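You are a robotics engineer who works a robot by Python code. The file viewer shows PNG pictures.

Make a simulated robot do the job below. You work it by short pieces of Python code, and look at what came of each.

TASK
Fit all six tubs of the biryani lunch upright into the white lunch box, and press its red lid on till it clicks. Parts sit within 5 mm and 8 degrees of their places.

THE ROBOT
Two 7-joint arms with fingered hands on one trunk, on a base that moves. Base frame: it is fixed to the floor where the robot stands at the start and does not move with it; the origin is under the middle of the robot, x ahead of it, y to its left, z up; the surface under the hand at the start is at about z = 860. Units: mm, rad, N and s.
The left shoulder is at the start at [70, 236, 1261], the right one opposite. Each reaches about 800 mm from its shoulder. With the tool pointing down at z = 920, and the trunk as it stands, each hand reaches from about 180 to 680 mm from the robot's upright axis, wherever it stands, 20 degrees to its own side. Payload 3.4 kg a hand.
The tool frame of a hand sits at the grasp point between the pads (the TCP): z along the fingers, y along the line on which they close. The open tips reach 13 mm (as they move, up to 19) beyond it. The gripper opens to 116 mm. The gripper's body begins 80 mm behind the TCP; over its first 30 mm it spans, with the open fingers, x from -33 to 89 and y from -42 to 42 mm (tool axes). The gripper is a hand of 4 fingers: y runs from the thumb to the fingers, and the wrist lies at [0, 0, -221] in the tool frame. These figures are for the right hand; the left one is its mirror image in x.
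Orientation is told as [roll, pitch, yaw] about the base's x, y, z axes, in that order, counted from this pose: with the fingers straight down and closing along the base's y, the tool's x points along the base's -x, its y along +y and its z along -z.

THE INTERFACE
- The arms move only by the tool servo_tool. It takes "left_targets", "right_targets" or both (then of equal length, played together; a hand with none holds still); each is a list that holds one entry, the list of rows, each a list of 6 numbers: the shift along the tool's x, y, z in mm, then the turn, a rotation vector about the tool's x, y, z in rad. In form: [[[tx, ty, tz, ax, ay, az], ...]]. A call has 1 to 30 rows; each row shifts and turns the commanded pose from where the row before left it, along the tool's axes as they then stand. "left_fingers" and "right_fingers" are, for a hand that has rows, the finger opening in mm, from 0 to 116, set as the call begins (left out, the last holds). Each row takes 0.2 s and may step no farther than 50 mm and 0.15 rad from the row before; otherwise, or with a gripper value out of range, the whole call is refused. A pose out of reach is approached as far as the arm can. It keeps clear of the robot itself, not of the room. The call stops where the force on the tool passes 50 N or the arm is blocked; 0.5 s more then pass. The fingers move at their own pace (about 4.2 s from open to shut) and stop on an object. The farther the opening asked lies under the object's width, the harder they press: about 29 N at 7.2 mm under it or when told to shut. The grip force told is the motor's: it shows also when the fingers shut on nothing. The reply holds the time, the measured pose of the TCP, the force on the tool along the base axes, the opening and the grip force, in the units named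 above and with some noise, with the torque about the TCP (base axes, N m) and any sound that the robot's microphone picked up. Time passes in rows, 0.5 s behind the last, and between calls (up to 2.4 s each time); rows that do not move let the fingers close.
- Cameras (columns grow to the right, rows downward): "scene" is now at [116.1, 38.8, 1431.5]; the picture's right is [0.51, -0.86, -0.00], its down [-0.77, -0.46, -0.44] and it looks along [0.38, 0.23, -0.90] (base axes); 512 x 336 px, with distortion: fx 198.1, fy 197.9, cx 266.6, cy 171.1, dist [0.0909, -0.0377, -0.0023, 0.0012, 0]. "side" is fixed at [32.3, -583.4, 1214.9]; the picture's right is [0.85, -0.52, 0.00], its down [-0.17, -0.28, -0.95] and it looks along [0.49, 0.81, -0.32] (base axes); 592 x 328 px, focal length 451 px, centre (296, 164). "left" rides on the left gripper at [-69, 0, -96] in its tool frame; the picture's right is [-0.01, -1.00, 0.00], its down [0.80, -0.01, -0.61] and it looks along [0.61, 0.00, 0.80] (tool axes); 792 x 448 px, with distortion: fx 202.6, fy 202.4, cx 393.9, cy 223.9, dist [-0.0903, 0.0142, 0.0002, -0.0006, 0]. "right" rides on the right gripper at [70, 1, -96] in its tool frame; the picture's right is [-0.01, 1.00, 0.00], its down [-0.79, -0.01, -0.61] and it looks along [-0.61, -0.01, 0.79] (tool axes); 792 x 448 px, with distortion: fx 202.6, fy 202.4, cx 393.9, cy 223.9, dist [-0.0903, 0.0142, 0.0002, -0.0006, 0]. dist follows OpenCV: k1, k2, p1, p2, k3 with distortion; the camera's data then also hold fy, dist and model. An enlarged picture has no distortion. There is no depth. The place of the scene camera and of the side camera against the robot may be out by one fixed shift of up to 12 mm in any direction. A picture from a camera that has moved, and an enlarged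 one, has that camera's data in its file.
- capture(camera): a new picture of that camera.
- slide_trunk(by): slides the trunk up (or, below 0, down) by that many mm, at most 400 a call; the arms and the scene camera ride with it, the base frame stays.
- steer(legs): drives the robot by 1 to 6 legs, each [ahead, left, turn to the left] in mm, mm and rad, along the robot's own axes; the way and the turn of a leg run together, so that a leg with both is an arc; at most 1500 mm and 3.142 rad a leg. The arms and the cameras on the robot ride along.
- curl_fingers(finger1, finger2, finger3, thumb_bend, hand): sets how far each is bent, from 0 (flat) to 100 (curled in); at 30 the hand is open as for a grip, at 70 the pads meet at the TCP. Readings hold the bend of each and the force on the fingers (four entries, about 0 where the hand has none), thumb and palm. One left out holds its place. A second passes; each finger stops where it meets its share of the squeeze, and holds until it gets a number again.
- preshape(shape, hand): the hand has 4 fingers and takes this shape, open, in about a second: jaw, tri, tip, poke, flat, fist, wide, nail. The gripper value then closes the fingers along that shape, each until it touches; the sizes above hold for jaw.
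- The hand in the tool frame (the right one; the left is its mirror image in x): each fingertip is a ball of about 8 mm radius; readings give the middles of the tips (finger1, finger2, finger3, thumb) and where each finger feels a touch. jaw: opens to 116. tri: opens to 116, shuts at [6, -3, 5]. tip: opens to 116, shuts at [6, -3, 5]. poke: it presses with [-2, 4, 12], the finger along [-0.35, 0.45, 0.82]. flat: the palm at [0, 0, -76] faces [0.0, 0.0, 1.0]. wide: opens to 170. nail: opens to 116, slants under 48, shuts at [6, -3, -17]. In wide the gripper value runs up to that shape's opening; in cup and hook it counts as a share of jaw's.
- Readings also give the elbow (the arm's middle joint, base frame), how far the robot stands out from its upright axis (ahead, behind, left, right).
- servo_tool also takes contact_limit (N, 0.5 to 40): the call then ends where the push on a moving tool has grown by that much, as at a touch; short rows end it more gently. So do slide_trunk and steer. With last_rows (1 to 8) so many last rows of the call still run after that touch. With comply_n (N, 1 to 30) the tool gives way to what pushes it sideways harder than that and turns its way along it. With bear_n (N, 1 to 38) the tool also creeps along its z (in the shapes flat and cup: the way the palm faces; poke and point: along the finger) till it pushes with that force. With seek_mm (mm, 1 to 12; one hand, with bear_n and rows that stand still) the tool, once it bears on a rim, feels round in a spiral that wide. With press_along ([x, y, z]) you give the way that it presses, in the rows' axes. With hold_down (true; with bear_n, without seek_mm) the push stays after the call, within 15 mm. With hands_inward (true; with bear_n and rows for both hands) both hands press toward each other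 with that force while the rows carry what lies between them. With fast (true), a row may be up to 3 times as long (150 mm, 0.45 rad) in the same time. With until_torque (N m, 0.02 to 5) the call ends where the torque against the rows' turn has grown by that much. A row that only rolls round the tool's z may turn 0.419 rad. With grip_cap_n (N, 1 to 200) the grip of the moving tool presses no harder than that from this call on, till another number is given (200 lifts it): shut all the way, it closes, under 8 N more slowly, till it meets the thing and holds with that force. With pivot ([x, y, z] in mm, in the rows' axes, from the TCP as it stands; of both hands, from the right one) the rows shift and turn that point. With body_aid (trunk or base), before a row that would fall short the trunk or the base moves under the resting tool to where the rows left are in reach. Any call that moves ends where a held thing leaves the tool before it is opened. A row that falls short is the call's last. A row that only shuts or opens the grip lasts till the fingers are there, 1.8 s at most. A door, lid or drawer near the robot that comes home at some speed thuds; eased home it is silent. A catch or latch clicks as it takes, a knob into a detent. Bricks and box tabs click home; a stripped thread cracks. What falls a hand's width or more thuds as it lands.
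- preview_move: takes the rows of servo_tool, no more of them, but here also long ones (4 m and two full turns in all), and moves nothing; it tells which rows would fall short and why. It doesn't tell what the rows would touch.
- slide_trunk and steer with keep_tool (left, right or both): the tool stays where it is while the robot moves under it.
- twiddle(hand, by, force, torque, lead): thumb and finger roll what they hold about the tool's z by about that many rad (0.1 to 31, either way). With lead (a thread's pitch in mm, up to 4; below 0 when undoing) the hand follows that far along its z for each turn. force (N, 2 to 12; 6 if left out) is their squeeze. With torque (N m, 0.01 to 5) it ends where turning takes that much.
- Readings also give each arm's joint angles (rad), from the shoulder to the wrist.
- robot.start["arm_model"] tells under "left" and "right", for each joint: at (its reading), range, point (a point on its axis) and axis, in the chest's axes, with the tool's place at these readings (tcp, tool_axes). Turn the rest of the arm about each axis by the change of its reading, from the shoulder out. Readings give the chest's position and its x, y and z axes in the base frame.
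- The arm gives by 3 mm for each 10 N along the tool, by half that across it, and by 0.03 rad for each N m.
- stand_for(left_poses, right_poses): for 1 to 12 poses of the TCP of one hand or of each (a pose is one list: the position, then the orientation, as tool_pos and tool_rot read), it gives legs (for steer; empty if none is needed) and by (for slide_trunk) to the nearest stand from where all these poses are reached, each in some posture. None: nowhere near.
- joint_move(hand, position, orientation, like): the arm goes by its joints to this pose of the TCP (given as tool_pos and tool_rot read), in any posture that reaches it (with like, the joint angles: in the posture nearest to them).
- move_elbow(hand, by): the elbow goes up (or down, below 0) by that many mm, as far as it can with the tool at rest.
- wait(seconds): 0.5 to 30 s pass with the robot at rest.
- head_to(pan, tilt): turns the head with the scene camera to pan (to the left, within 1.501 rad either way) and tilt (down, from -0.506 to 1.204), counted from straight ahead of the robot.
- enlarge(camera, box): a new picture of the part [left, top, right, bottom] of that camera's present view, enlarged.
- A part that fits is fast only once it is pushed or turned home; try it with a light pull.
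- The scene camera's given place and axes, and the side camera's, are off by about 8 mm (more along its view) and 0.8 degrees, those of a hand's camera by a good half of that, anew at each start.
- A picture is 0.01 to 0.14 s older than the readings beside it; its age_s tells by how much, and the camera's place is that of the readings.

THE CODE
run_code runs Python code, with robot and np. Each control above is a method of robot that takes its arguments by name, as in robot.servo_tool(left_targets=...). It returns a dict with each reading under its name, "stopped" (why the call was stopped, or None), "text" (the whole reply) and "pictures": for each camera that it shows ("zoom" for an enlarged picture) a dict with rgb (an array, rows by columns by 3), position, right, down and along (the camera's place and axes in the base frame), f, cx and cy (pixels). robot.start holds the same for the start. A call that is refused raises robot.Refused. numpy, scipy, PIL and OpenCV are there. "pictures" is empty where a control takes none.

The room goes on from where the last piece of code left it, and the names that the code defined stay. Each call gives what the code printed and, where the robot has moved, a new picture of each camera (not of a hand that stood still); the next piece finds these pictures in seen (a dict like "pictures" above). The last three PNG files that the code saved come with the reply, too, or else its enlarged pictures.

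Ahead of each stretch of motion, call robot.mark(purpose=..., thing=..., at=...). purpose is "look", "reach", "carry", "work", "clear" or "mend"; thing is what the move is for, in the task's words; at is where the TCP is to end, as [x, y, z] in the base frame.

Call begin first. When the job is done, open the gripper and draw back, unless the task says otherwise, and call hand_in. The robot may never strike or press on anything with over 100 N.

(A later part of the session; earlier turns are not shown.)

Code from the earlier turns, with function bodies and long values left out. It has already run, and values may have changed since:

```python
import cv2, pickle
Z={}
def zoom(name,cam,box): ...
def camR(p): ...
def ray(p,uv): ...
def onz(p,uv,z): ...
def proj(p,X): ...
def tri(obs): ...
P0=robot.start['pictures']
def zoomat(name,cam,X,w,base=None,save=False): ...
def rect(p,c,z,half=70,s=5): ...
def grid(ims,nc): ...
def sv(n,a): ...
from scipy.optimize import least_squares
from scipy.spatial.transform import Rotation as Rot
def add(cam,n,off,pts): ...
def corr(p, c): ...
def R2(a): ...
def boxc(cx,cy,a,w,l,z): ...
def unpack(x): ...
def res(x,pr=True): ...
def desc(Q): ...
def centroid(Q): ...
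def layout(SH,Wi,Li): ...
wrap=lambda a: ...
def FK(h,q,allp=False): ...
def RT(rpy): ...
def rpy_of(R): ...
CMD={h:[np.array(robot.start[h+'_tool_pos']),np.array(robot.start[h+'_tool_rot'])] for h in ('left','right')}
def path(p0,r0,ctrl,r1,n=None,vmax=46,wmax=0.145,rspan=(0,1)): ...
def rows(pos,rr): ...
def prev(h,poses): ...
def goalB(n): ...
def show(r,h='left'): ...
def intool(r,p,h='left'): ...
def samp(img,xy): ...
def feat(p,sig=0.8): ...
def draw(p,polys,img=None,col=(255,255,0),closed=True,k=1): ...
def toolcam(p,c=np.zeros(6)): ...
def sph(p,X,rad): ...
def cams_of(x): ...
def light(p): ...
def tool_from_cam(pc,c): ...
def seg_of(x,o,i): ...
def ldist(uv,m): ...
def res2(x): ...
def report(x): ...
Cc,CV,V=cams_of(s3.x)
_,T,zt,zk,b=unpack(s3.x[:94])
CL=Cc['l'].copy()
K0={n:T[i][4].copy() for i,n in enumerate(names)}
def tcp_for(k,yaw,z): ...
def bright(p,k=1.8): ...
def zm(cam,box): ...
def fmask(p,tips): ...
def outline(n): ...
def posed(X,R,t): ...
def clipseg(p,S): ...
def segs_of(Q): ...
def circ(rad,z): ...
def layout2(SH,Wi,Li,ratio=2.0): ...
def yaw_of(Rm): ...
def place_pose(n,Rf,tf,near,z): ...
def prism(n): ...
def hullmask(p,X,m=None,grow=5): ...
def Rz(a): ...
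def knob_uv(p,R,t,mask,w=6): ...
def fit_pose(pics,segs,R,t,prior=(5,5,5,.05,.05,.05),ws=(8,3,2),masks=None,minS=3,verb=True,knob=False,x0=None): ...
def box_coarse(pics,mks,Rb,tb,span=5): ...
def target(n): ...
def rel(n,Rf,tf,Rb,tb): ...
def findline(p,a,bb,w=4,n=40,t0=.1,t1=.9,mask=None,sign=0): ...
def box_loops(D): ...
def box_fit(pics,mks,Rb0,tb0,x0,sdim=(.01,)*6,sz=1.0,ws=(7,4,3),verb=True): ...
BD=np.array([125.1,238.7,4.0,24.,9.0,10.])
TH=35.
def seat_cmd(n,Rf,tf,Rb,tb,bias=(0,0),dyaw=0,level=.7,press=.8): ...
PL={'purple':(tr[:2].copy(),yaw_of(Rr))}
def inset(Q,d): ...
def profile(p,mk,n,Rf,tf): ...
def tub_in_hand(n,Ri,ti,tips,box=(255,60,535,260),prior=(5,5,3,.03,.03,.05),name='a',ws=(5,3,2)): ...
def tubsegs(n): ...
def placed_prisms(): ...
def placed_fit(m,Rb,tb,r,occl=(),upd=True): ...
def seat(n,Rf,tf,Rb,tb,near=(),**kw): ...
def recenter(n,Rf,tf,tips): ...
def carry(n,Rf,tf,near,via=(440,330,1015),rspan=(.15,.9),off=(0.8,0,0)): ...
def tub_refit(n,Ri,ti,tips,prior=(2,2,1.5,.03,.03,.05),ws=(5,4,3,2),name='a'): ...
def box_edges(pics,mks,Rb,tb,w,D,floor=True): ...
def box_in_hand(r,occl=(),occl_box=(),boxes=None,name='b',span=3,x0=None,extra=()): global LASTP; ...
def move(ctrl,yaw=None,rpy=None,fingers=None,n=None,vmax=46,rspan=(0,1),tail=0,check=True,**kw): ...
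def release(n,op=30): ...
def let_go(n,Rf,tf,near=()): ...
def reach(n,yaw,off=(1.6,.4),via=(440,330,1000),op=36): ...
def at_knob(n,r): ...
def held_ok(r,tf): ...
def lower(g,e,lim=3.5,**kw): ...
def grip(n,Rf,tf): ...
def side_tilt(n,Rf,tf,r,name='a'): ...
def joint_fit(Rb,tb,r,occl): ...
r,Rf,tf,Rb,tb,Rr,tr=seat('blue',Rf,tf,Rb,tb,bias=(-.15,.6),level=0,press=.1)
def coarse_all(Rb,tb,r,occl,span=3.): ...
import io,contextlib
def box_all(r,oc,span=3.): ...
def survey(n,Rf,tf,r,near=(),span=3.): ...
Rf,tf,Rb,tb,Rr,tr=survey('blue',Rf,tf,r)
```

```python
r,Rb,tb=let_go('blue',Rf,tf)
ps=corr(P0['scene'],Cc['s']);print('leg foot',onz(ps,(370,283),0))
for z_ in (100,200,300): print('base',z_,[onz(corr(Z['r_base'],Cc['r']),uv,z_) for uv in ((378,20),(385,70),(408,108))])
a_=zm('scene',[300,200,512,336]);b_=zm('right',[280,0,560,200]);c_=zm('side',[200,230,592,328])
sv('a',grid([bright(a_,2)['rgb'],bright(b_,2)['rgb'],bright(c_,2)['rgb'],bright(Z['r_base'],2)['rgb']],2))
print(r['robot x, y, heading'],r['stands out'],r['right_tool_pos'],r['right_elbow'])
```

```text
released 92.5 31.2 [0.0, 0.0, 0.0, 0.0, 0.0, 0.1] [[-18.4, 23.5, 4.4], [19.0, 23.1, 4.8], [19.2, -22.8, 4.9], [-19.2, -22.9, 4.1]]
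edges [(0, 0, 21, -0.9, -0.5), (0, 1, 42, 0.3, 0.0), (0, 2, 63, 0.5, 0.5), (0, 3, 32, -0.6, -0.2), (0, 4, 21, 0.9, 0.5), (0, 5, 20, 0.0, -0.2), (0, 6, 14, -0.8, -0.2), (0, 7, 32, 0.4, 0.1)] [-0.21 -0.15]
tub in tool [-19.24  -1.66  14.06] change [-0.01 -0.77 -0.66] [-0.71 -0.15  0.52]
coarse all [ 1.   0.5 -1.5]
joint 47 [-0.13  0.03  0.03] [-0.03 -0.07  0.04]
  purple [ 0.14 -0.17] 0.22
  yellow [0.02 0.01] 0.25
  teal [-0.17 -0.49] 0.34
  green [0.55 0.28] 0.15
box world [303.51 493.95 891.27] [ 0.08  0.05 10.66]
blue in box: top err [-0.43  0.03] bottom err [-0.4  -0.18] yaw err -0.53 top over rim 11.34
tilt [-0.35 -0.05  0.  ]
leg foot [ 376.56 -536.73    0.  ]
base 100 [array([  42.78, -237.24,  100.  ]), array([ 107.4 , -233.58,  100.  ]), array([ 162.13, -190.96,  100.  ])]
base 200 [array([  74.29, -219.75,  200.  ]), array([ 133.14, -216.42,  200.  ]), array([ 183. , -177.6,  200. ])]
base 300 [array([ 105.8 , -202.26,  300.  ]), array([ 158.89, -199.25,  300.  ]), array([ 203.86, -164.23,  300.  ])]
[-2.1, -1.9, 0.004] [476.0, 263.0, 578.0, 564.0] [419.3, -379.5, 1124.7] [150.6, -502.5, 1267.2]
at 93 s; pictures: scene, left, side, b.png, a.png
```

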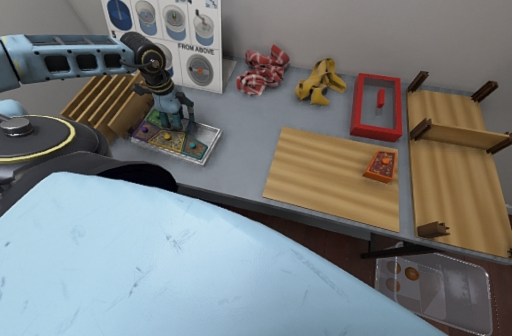

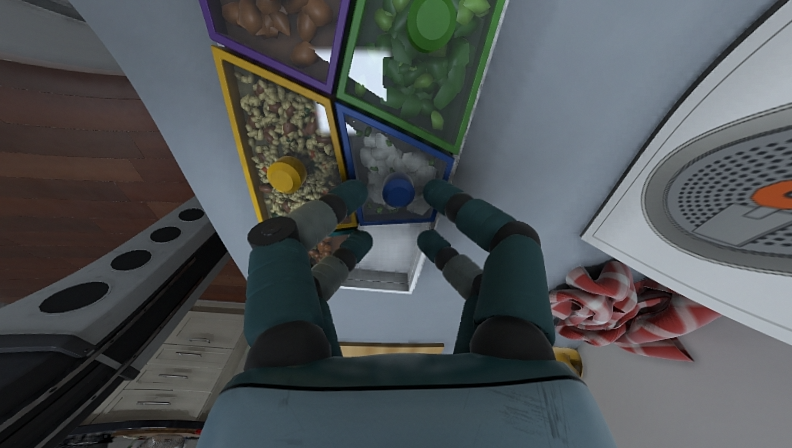

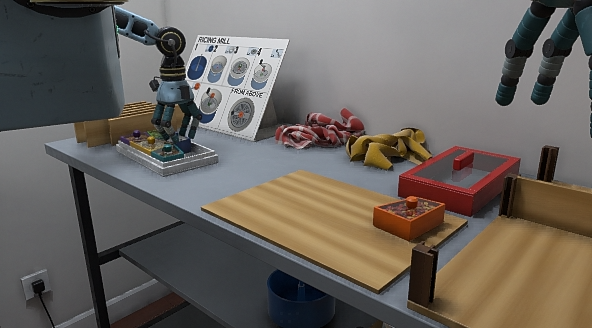

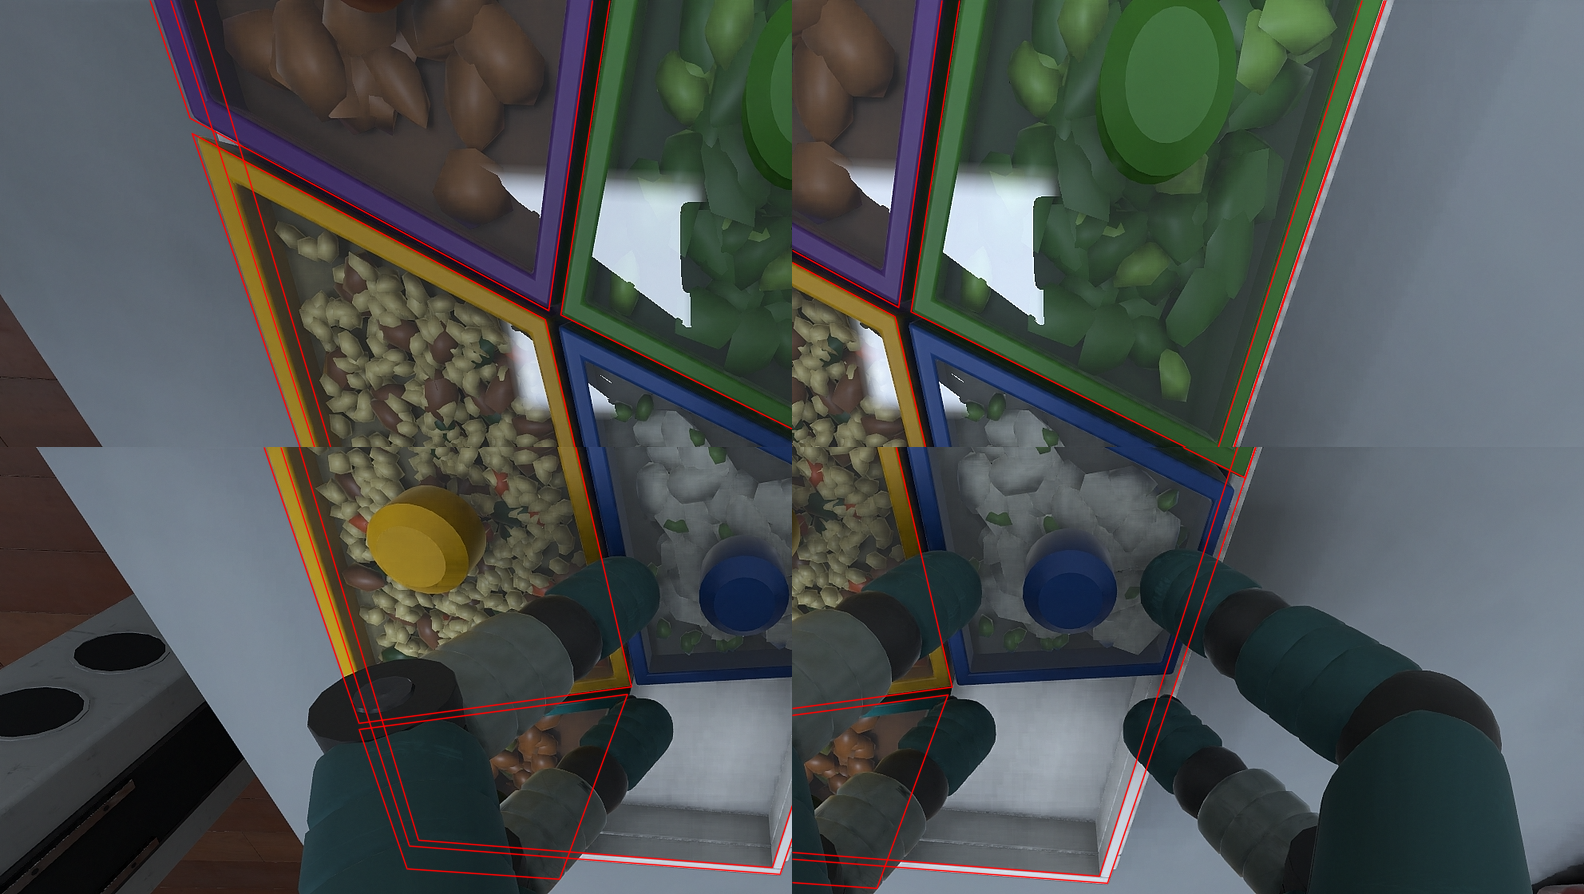

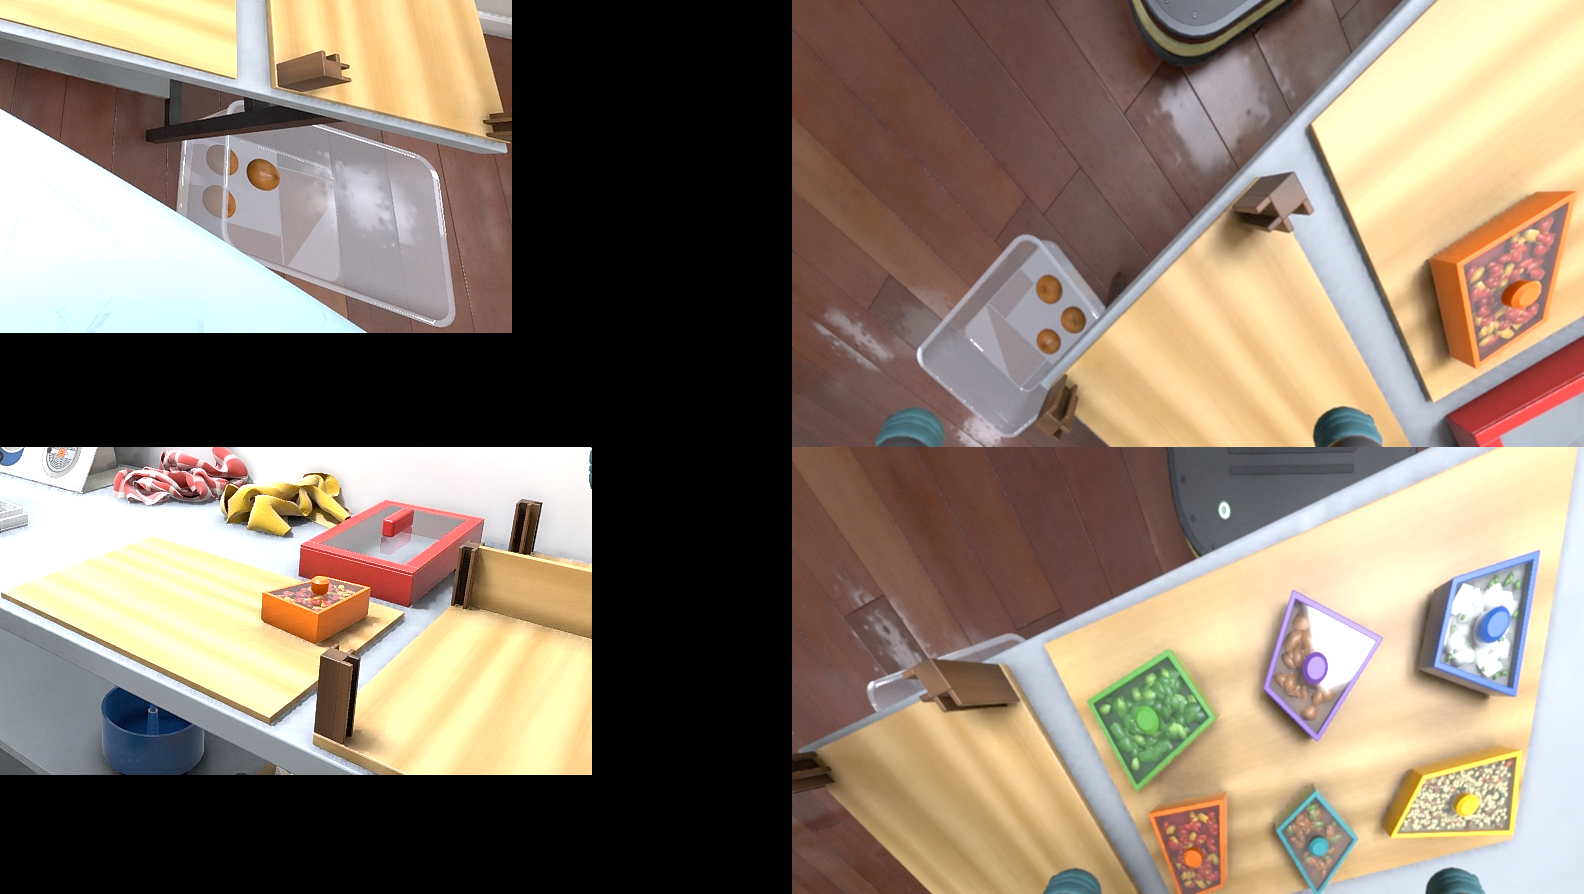

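```python
pd=corr(P0['side'],Cc['d']);print('table corner',onz(pd,(45,144),860),'leg top',onz(pd,(75,168),835))
for z_ in (600,550,500,450,400): print(z_,'bar at leg',onz(pd,(95,260),z_),'shelf corner',onz(pd,(120,250),z_),'shelf edge',onz(pd,(230,322),z_))
pa=corr(a_,Cc['s'])
print('foot',onz(pa,(148,135),0),'leg top',onz(pa,(340,120),835))
for z_ in (550,450,250,100): print(z_,'gray edge',onz(pa,(0,62),z_),onz(pa,(165,114),z_))
pb=corr(b_,Cc['r']);print('base rim',[onz(pb,uv,80) for uv in ((345,25),(385,66),(430,52),(500,12))]);print('bin',[onz(pb,uv,0) for uv in ((250,270),(175,335))])
sv('a',cv2.resize(bright(zm('scene',[160,175,440,300]),2.2)['rgb'],None,fx=2,fy=2));sv('b',cv2.resize(bright(zm('side',[60,160,400,328]),2.2)['rgb'],None,fx=2,fy=2))
```

```text
table corner [ 56.86 794.19 860.  ] leg top [107.25 610.52 835.  ]
600 bar at leg [111.91 555.41 600.  ] shelf corner [177.08 574.33 600.  ] shelf edge [308.07 146.46 600.  ]
550 bar at leg [118.97 649.41 550.  ] shelf corner [189.53 669.9  550.  ] shelf edge [331.35 206.64 550.  ]
500 bar at leg [126.03 743.42 500.  ] shelf corner [201.98 765.47 500.  ] shelf edge [354.63 266.83 500.  ]
450 bar at leg [133.09 837.42 450.  ] shelf corner [214.43 861.03 450.  ] shelf edge [377.91 327.01 450.  ]
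400 bar at leg [140.15 931.42 400.  ] shelf corner [226.87 956.6  400.  ] shelf edge [401.19 387.2  400.  ]
foot [ 497.13 -445.52    0.  ] leg top [ 396.54 -346.6   835.  ]
550 gray edge [329.49   6.31 550.  ] [ 393.92 -273.55  550.  ]
450 gray edge [354.66   2.77 450.  ] [ 426.42 -308.92  450.  ]
250 gray edge [405.01  -4.3  250.  ] [ 491.43 -379.66  250.  ]
100 gray edge [442.77  -9.6  100.  ] [ 540.18 -432.72  100.  ]
base rim [array([ 115.4 , -216.98,   80.  ]), array([ 200.55, -167.67,   80.  ]), array([222.99, -80.06,  80.  ]), array([233.43,  55.75,  80.  ])]
bin [array([ 382.29, -637.96,    0.  ]), array([ 425.24, -944.12,   -0.  ])]
at 93 s; pictures: a.png, b.png
```

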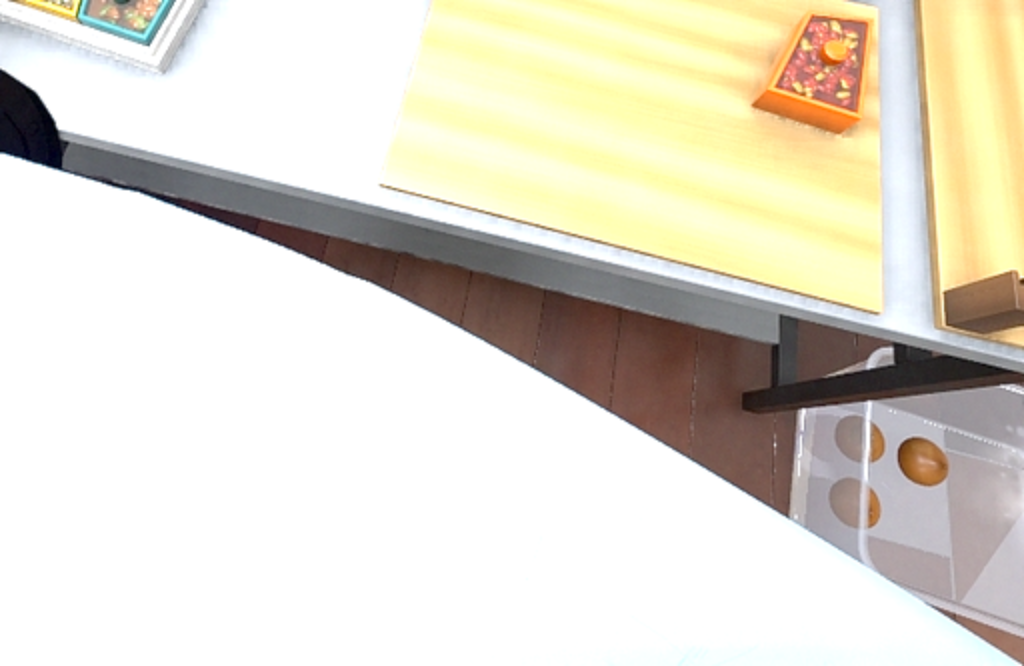

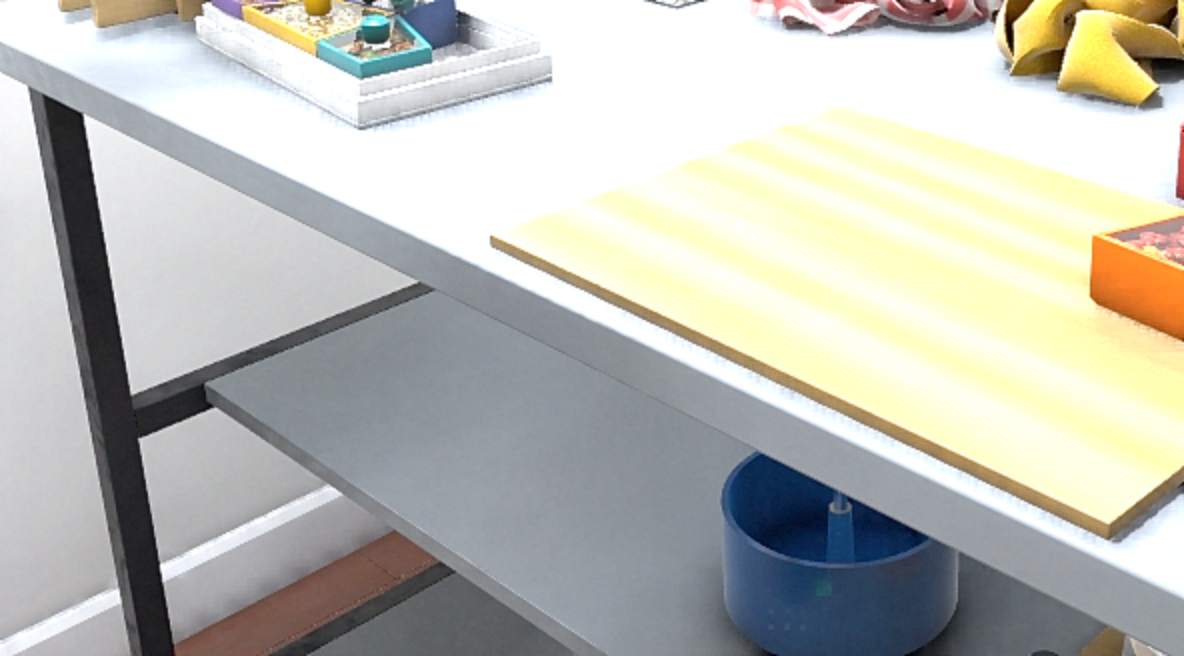

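```python
g=tcp_for(K0['orange'],15,922.5);c0=CMD['left'][0]
robot.mark(purpose='reach',thing='orange tub',at=g.tolist())
r=move([c0+[0,0,30],c0+[0,0,65],(385,330,990),(398,155,985)],yaw=40,rspan=(.2,1),fingers=36)
assert not r['stopped'];pre=r
r=robot.steer(legs=[[99,-70,-0.44]],keep_tool='right');show(r);print(r['robot x, y, heading'],r['right_tool_pos'],r['right_elbow'],r['chest axes'])
```

```text
rows 13 aim [398. 155. 985.] [ 0.  0. 40.]
stopped: None
t 95.7
left_tool_pos [397.3, 151.1, 984.8]
left_tool_rot [-0.002, -0.002, 0.696]
left_wrist_force [-0.2, -0.2, 0.4]
left_wrist_torque [0.03, 0.01, -0.01]
left_gripper_width 36.4
left_grasp_force 0.0
left_finger forces [0.1, 0.1, 0.0, 0.0, 0.1, 0.0]
left_fingertips [[-19.3, 26.1, 4.3], [19.3, 25.8, 5.5], [19.3, -26.4, 5.2], [-19.4, -26.0, 4.1]]
left_joint angles [1.318, 0.876, -1.47, 2.105, -1.763, 1.569, 0.344]
left_elbow [262.0, 426.7, 1214.1]
chest position [2.3, -1.3, 1259.4]
> left joints allow a turn about the tool's z of: [3.316, -2.618]
stopped: None
t 100.1
left_tool_pos [504.2, -120.6, 984.9]
left_tool_rot [0.001, -0.001, 0.257]
left_wrist_force [-0.4, -0.7, 0.4]
left_wrist_torque [0.0, -0.02, -0.01]
left_gripper_width 36.4
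left_grasp_force 0.0
left_finger forces [0.1, 0.0, 0.1, 0.1, 0.0, 0.0]
left_fingertips [[-19.3, 26.1, 4.3], [19.3, 25.8, 5.5], [19.3, -26.4, 5.2], [-19.4, -26.0, 4.1]]
left_joint angles [1.318, 0.878, -1.47, 2.107, -1.763, 1.571, 0.347]
left_elbow [500.2, 186.4, 1212.0]
chest position [83.4, -89.9, 1258.0]
[77.7, -90.2, -0.442] [418.5, -380.8, 1124.6] [185.7, -568.0, 1275.6] [[0.9038, -0.428, -0.0026], [0.428, 0.9038, -0.0003], [0.0024, -0.0008, 1.0]]
at 100 s; pictures: scene, left, side
```

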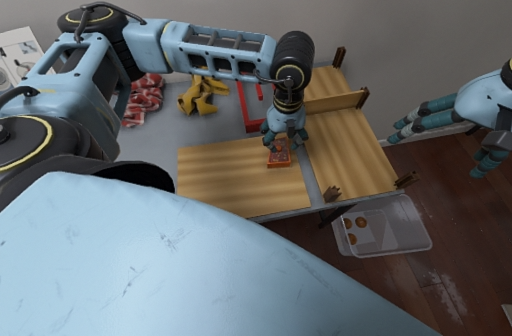

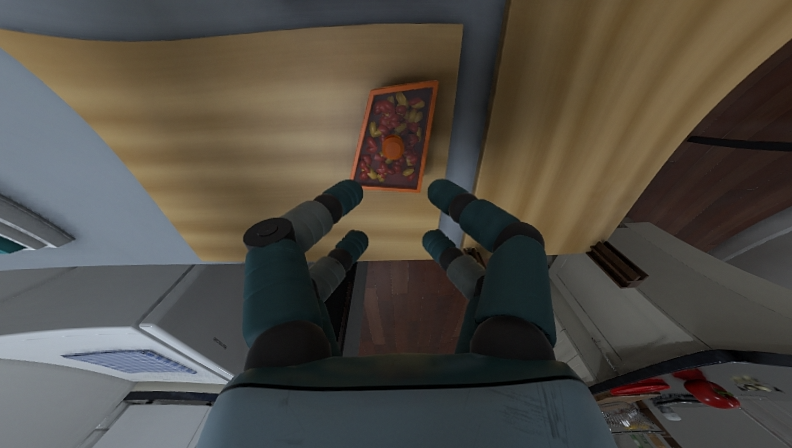

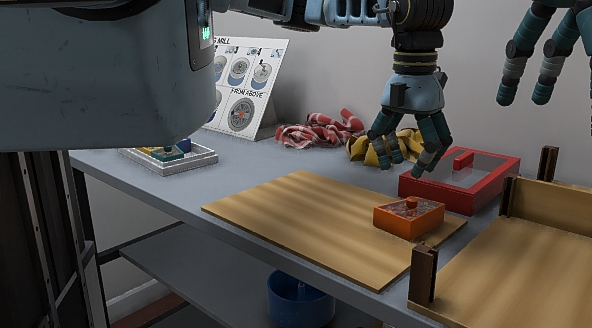

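```python
import re,ast
t=robot.preview_move(left_targets=[[[0.]*6]])['text'];ft=np.array(ast.literal_eval(t.split('(base frame): ')[1].split('\n')[0]))
Rw=RT(r['left_tool_rot']);print('aim by preview',(ft-np.array(r['left_fingertips'])@Rw.T).mean(0))
CMD['left']=[np.array(r['left_tool_pos'])+[2,2.5,0],np.array([0,0,np.radians(40)-.44])]
pf=robot.capture(camera='left')['pictures']['left'];tp,Rw=tool_from_cam(corr(pf,CL),CL);tp=(tp+r['left_tool_pos'])/2
Rf,tf=tub_in_hand('orange',Rw.T,Rw.T@(np.r_[K0['orange'],zt+.5]-tp),r['left_fingertips'],box=(290,65,510,205),prior=(5,5,1.5,.003,.003,.03))
d=tf-[-19,0,18.3];print(d);assert np.abs(d[:2]).max()<12 and 58<d[2]<67
g=CMD['left'][0]+RT(CMD['left'][1])@d
robot.mark(purpose='reach',thing='orange tub',at=g.tolist())
r=move([g+[0,0,30],g],vmax=16,tail=2)
Rf,tf=tub_in_hand('orange',Rf,tf-d,r['left_fingertips'],box=(240,60,550,270),prior=(5,5,3,.003,.003,.03));Rf,tf=recenter('orange',Rf,tf,r['left_fingertips'])
```

```text
aim by preview [ 503.94 -119.89  985.28]
edges [(0, 0, 22, 0.1, 0.3), (0, 1, 15, 0.8, 0.8), (0, 2, 20, -0.0, -0.1), (0, 3, 10, 0.2, -0.7), (0, 4, 19, -0.1, -0.0), (0, 5, 34, -0.4, -0.2), (0, 6, 30, -0.0, -1.2), (0, 7, 20, -1.3, 2.5)] [-2.56 -1.17]
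tool by camera [ 502.7  -119.58  985.82] [-0.08 -0.15 14.65] 
tub in tool [-25.4    1.53  79.88] world [ 527.12 -111.73  906.01] [ 0.09 -0.1   0.07] change [-0.37 -0.16 -1.32] [-0.06 -0.12 -0.07]
[-6.4   1.53 61.58]
rows 8 aim [ 512.   -114.99  923.32] [ 0.    0.   14.79]
stopped: None
t 101.7
left_tool_pos [509.4, -116.4, 924.1]
left_tool_rot [0.001, -0.001, 0.257]
left_wrist_force [-1.0, -0.5, -0.3]
left_wrist_torque [0.01, 0.01, 0.04]
left_gripper_width 36.4
left_grasp_force 0.0
left_finger forces [0.1, 0.0, 0.0, 0.1, 0.0, 0.1]
left_fingertips [[-19.3, 26.1, 4.3], [19.3, 25.8, 5.5], [19.3, -26.4, 5.2], [-19.4, -26.0, 4.1]]
left_joint angles [1.211, 0.864, -1.543, 2.03, -1.894, 1.456, 0.307]
left_elbow [494.6, 186.1, 1186.7]
chest position [83.5, -90.1, 1258.0]
> left joints allow a turn about the tool's z of: [3.316, -2.793]
edges [(0, 0, 16, 0.2, 0.6), (0, 1, 19, 0.6, 1.1), (0, 2, 30, -0.0, -0.6), (0, 3, 8, -0.8, -0.2), (0, 4, 13, 0.5, 0.4), (0, 5, 37, -0.9, -0.9), (0, 6, 18, 0.2, 1.6)] [-1.87 -1.61]
tool by camera [ 509.08 -116.96  922.82] [-0.04 -0.07 14.75] 
tub in tool [-19.19  -0.15  18.92] world [ 527.7  -112.23  903.93] [ 0.2  -0.01  0.23] change [-0.19 -0.15  0.62] [-0.09 -0.02 -0.07]
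edges [(0, 0, 15, 0.4, 0.2), (0, 1, 19, 0.3, 0.8), (0, 2, 30, 0.1, -0.4), (0, 3, 8, -1.1, 0.3), (0, 4, 12, 0.2, -0.3), (0, 5, 36, -1.4, -1.2), (0, 6, 19, 0.6, 0.8)] 
knob offset [-0.53 -0.89]
in tool [-18.42  -0.81  19.13]
at 102 s; pictures: scene, left, side, a.png, k.png
```

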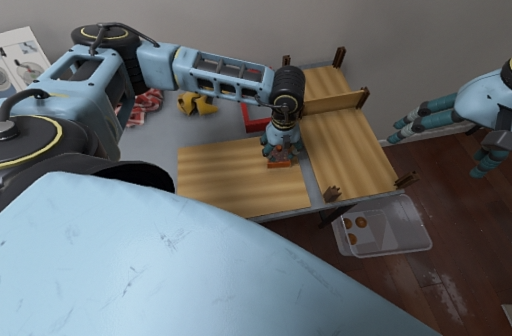

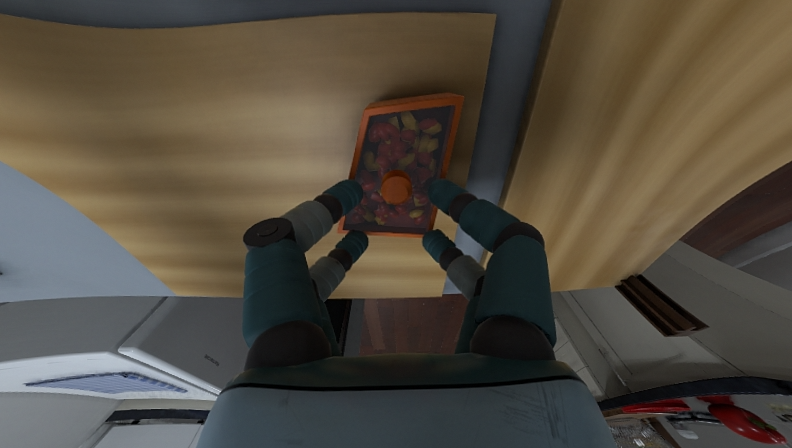

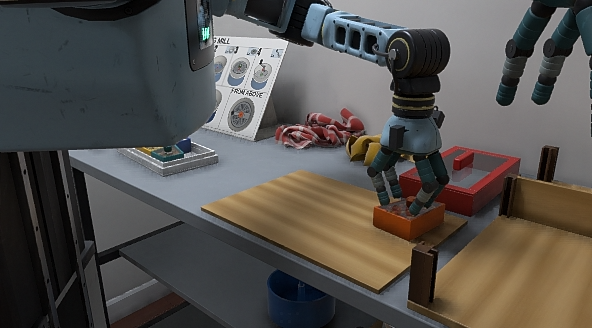

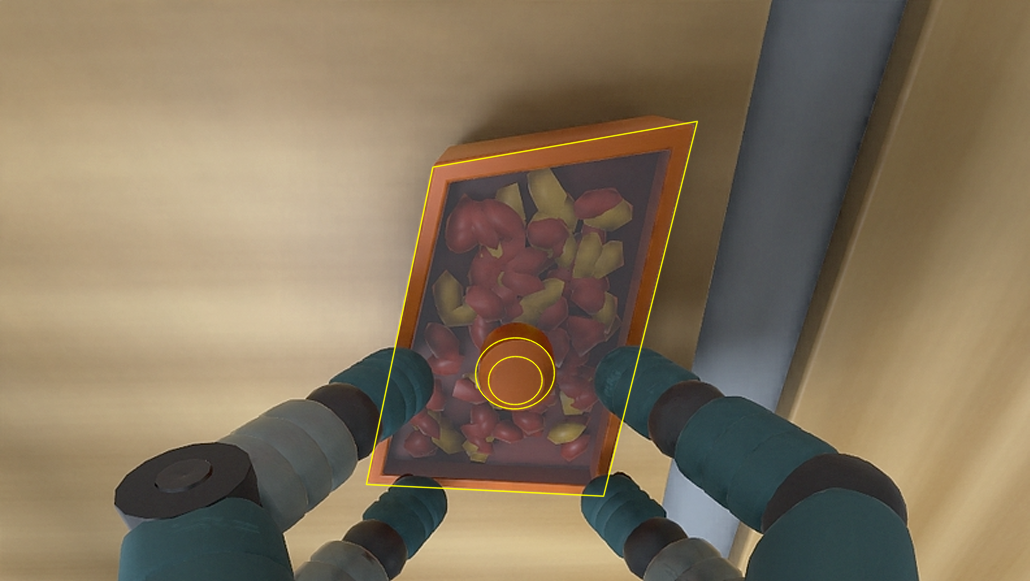

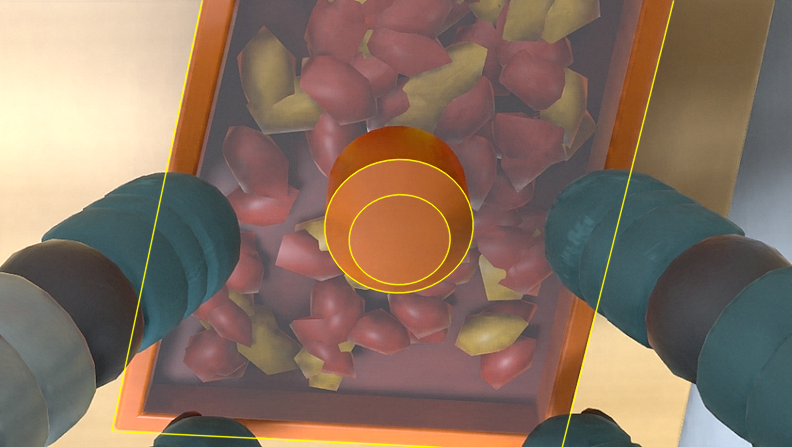

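```python
r,Rf,tf=grip('orange',Rf,tf);assert held_ok(r,tf)
r=carry('orange',Rf,tf,106,via=[(590,100,1012),(495,310,1012)],off=(2.3,2.6,-1.5))
Rf,tf,Rb,tb,Rr,tr=survey('orange',Rf,tf,r,span=4)
```

```text
rows 9 aim [ 511.7  -116.11  918.9 ] [ 0.    0.   14.79]
stopped: None
t 103.8
left_tool_pos [510.0, -118.0, 918.2]
left_tool_rot [0.001, -0.001, 0.257]
left_wrist_force [-1.0, 0.5, 0.1]
left_wrist_torque [0.01, 0.01, -0.03]
left_gripper_width 10.2
left_grasp_force 11.5
left_finger forces [10.8, 0.0, 0.0, 0.1, 11.0, 0.0]
left_fingertips [[-19.1, 15.1, 4.1], [20.2, 4.2, 2.7], [18.9, -5.7, 3.9], [-18.9, -14.2, 4.1]]
left_joint angles [1.204, 0.857, -1.548, 2.019, -1.902, 1.447, 0.307]
left_elbow [494.6, 186.6, 1187.7]
chest position [83.6, -90.1, 1258.0]
> left joints allow a turn about the tool's z of: [3.316, -2.793]
edges [(0, 0, 11, 0.3, -0.7), (0, 1, 30, 0.5, 1.4), (0, 2, 29, -0.5, 1.4), (0, 4, 14, -0.1, -0.7), (0, 6, 19, -1.5, -0.1)] [ 0.31 -0.92]
tub in tool [-19.17   0.4   14.9 ] change [-0.17  0.2   0.2 ] [ 0.65 -2.41  1.02]
Traceback (most recent call last):
  File "code56", line 3, in <module>
    r=carry('orange',Rf,tf,106,via=[(590,100,1012),(495,310,1012)],off=(2.3,2.6,-1.5))
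  File "code36", line 6, in carry
    return move([c0+[0,0,50],c0+[0,3,92],*vs,g+[0,0,50],g+[0,0,22],g],yaw=yw,rspan=rspan,tail=2)
  File "code41", line 8, in move
    t=robot.preview_move(left_targets=[rw])['text'];assert t.startswith('every row'),t
                                                           ~~~~~~~~~~~~^^^^^^^^^^^^^
AssertionError: left hand would fall short: row 17, 18, 19 (row 17: joint 2 at its end (1 is at the shoulder); short by 13.0 mm and 0.035 rad; another posture of the arm reaches the last pose; with body_aid the robot looks for a place from which the rows are in reach)
left fingertips at the last pose, as now bent (base frame): [[335.0, 425.0, 952.0], [355.0, 391.0, 952.0], [365.0, 395.0, 952.0], [362.0, 433.0, 952.0]]
at 104 s; pictures: scene, left, side, k.png
```

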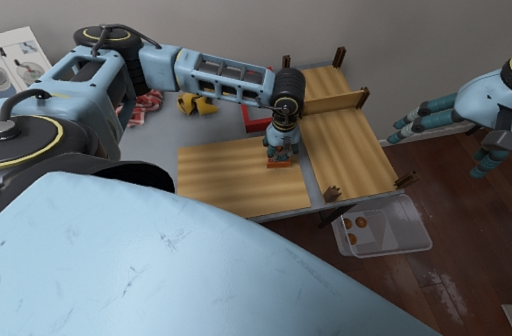

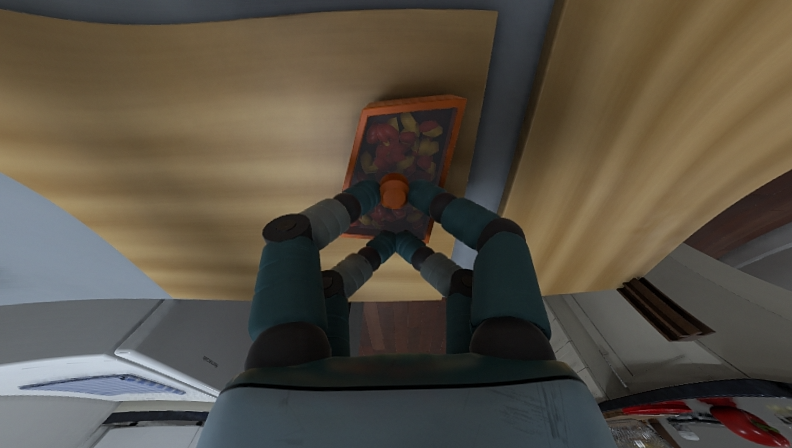

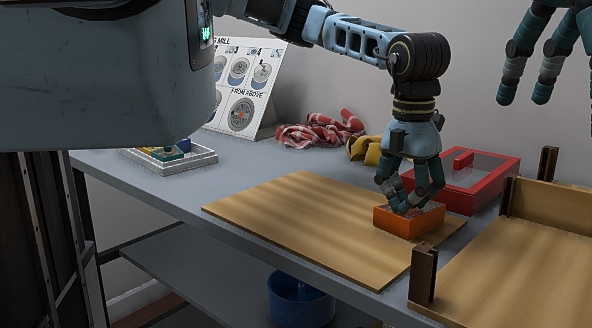

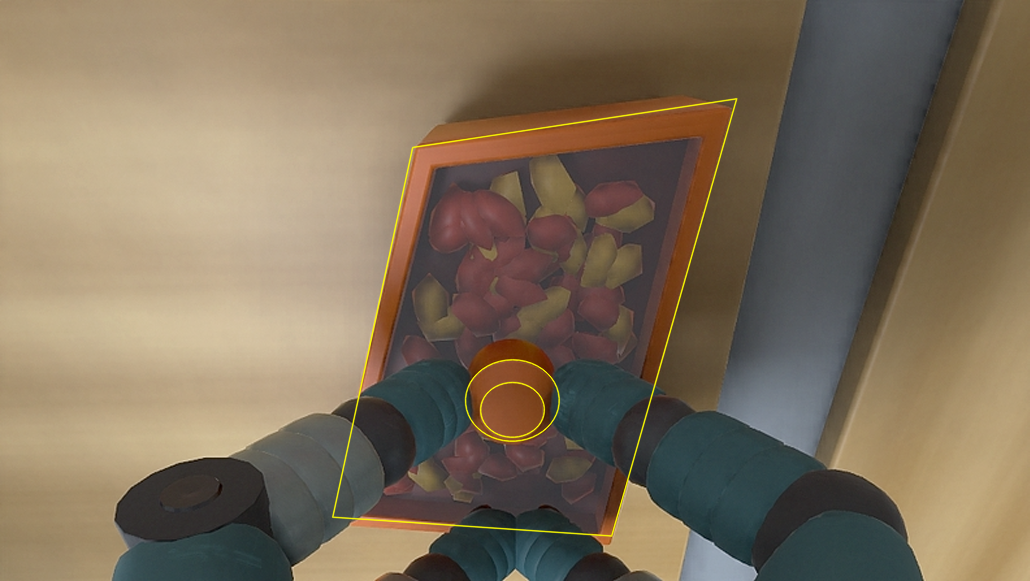

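```python
Rw=RT(r['left_tool_rot'])
Rf,tf=tub_in_hand('orange',Rw.T,np.array([-19,0,14.2]),r['left_fingertips'],prior=(3,3,2,.005,.005,.05))
def prev_path(segsL,dz=0):
    p0,r0=CMD['left'];P=[p0];Rr_=[r0];p0=p0-[0,0,dz]
    for ctrl,yaw,n in segsL:
        pos,rr=path(p0,r0,[np.array(c,float)-[0,0,dz] for c in ctrl],[0,0,np.radians(yaw)],n=n);P+=list(pos[1:]);Rr_+=list(rr[1:]);p0,r0=pos[-1],rr[-1]
    return robot.preview_move(left_targets=[rows(P,Rr_)])['text'].split('\n')[0]
g,yw=place_pose('orange',Rf,tf,106,957);c0=CMD['left'][0]
for dz in (0,60,90,130,165):
    print(dz,'orange',prev_path([([c0+[0,0,40],(590,100,990),(495,310,990),g+[0,0,35],g],yw,12),([g-[0,0,44]],yw,2)],dz))
    print(dz,'lid pick',prev_path([([c0+[0,0,40],(757,-25,960),(757,-25,917)],17,6)],dz))
    print(dz,'lid place',prev_path([([c0+[0,0,40],(590,100,1000),(470,350,1000),(303,495,1000),(303,495,933)],101,14)],dz))
```

```text
edges [(0, 0, 12, 0.1, 0.1), (0, 1, 19, 0.4, 1.0), (0, 2, 28, 0.6, 0.4), (0, 3, 7, 0.1, 0.1), (0, 4, 13, -0.3, -0.1), (0, 5, 33, -1.1, -1.0), (0, 6, 18, -0.6, -0.9)] [-0.13  0.36]
tool by camera [ 508.24 -118.04  919.13] [-0.05  0.03 14.76] 
tub in tool [-18.75   0.72  13.82] world [ 526.19 -112.57  905.3 ] [-0.12  0.14 -1.39] change [ 0.25  0.72 -0.38] [-0.03  0.09  1.43]
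0 orange left hand would fall short: row 10 (row 10: joint 2 at its end (1 is at the shoulder); short by 41.0 mm and 0.105 rad; another posture of the arm reaches the last pose; with body_aid the robot looks for a place from which the rows are in reach)
0 lid pick every row is in reach
0 lid place every row is in reach
60 orange every row is in reach
60 lid pick every row is in reach
60 lid place every row is in reach
90 orange every row is in reach
90 lid pick every row is in reach
90 lid place every row is in reach
130 orange every row is in reach
130 lid pick every row is in reach
130 lid place every row is in reach
165 orange every row is in reach
165 lid pick left hand would fall short: row 6 (row 6: the arm is stretched; short by 20.0 mm and 0.0 rad; the last pose is in reach with the trunk moved by -50.0 mm; with body_aid the robot looks for a place from which the rows are in reach)
165 lid place every row is in reach
at 104 s; pictures: scene, side, a.png
```

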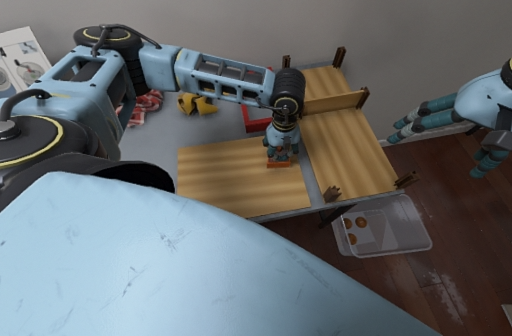

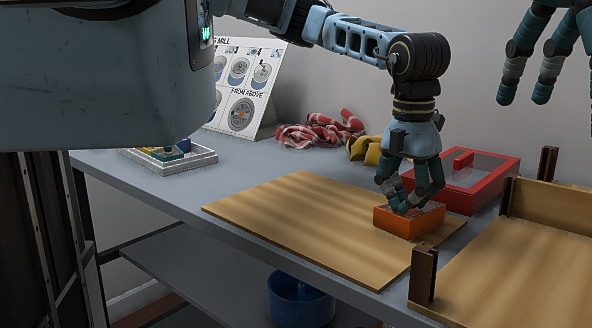

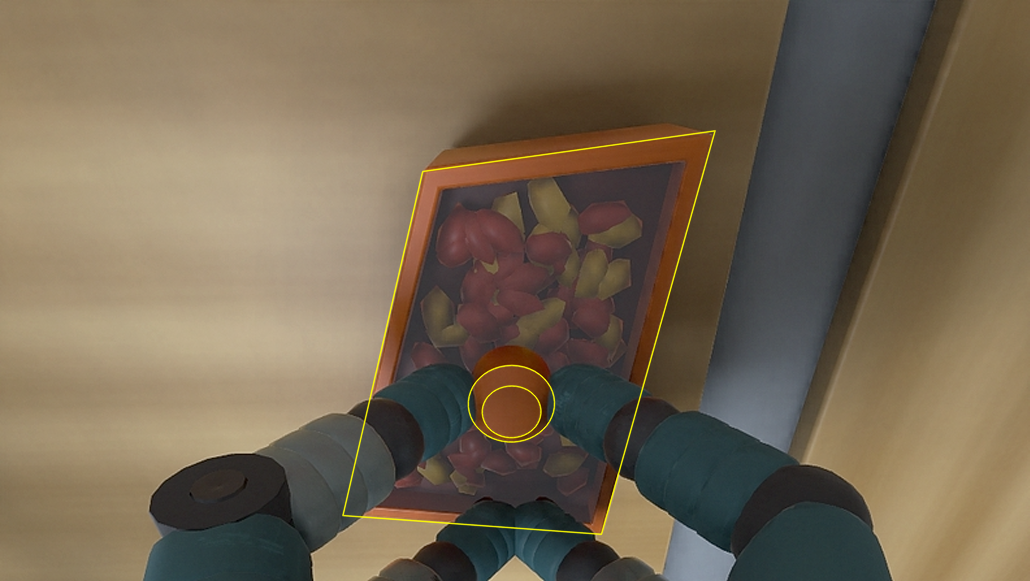

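```python
g,yw=place_pose('orange',Rf,tf,106,957);g=g+(2.3,2.6,0)
robot.mark(purpose='carry',thing='orange tub',at=[g[0],g[1],915])
z0=r['left_tool_pos'][2];r=robot.slide_trunk(by=80);show(r)
CMD['left']=[CMD['left'][0]+[0,0,80],CMD['left'][1]];assert abs(r['left_tool_pos'][2]-z0-80)<3 and r['left_finger forces'][0]>7
r=move([(590,100,1000),(495,310,1000),g+[0,0,43],g+[0,0,20],g],yaw=yw,rspan=(0,.88),tail=2)
Rf,tf,Rb,tb,Rr,tr=survey('orange',Rf,tf,r,span=4)
```

```text
stopped: None
t 105.5
left_tool_pos [510.0, -117.9, 999.0]
left_tool_rot [0.001, 0.0, 0.257]
left_wrist_force [-0.1, -0.5, -1.0]
left_wrist_torque [-0.03, 0.05, 0.0]
left_gripper_width 10.3
left_grasp_force 12.4
left_finger forces [11.0, 0.0, 0.0, 0.1, 11.0, 0.1]
left_fingertips [[-19.1, 15.1, 4.1], [20.2, 4.2, 2.7], [18.9, -5.7, 3.9], [-19.0, -12.7, 4.1]]
left_joint angles [1.213, 0.86, -1.559, 2.023, -1.899, 1.442, 0.311]
left_elbow [496.4, 180.3, 1269.7]
chest position [85.8, -90.6, 1339.3]
rows 23 aim [355.43 413.07 957.  ] [  0.     0.   107.04]
stopped: None
t 110.6
left_tool_pos [355.5, 411.1, 955.2]
left_tool_rot [-0.005, 0.001, 1.86]
left_wrist_force [0.4, 0.2, -0.7]
left_wrist_torque [-0.01, 0.0, 0.02]
left_gripper_width 9.9
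left_grasp_force 12.1
left_finger forces [10.5, 0.0, 0.0, 0.0, 10.4, 0.0]
left_fingertips [[-19.1, 15.1, 4.1], [20.2, 4.2, 2.7], [18.9, -5.7, 3.9], [-19.2, -13.7, 3.8]]
left_joint angles [0.939, 2.367, -2.065, 1.953, -1.358, 0.548, 0.077]
left_elbow [200.6, 348.8, 1431.5]
chest position [83.0, -87.5, 1339.1]
> left joints allow a turn about the tool's z of: [2.967, -4.887]
edges [(0, 0, 26, 1.3, 0.3), (0, 1, 44, 1.1, 0.3), (0, 4, 21, -0.7, -0.5), (0, 5, 18, -0.6, -0.4), (0, 6, 25, 0.5, -0.9), (0, 7, 17, -1.8, 1.3)] [-0.43 -0.29]
tub in tool [-19.21   0.63  13.58] change [-0.46 -0.09 -0.25] [-0.61 -0.62  0.7 ]
coarse all [-0.5  1.   0. ]
joint 35 [-0.06  0.02 -0.25] [ 0.06 -0.03 -0.04]
  purple [ 0.14 -0.17] 0.22
  yellow [0.14 0.05] 0.26
  teal [ 0.02 -0.48] 0.15
  green [0.55 0.28] 0.15
  blue [-0.3  -0.02] -0.53
box world [303.61 493.38 889.71] [-0.01 -0.12 10.63]
orange in box: top err [2.47 2.22] bottom err [2.2  2.47] yaw err -1.11 top over rim 51.82
tilt [0.39 0.45 0.  ]
at 111 s; pictures: scene, right, left, side, a.png, b.png
```

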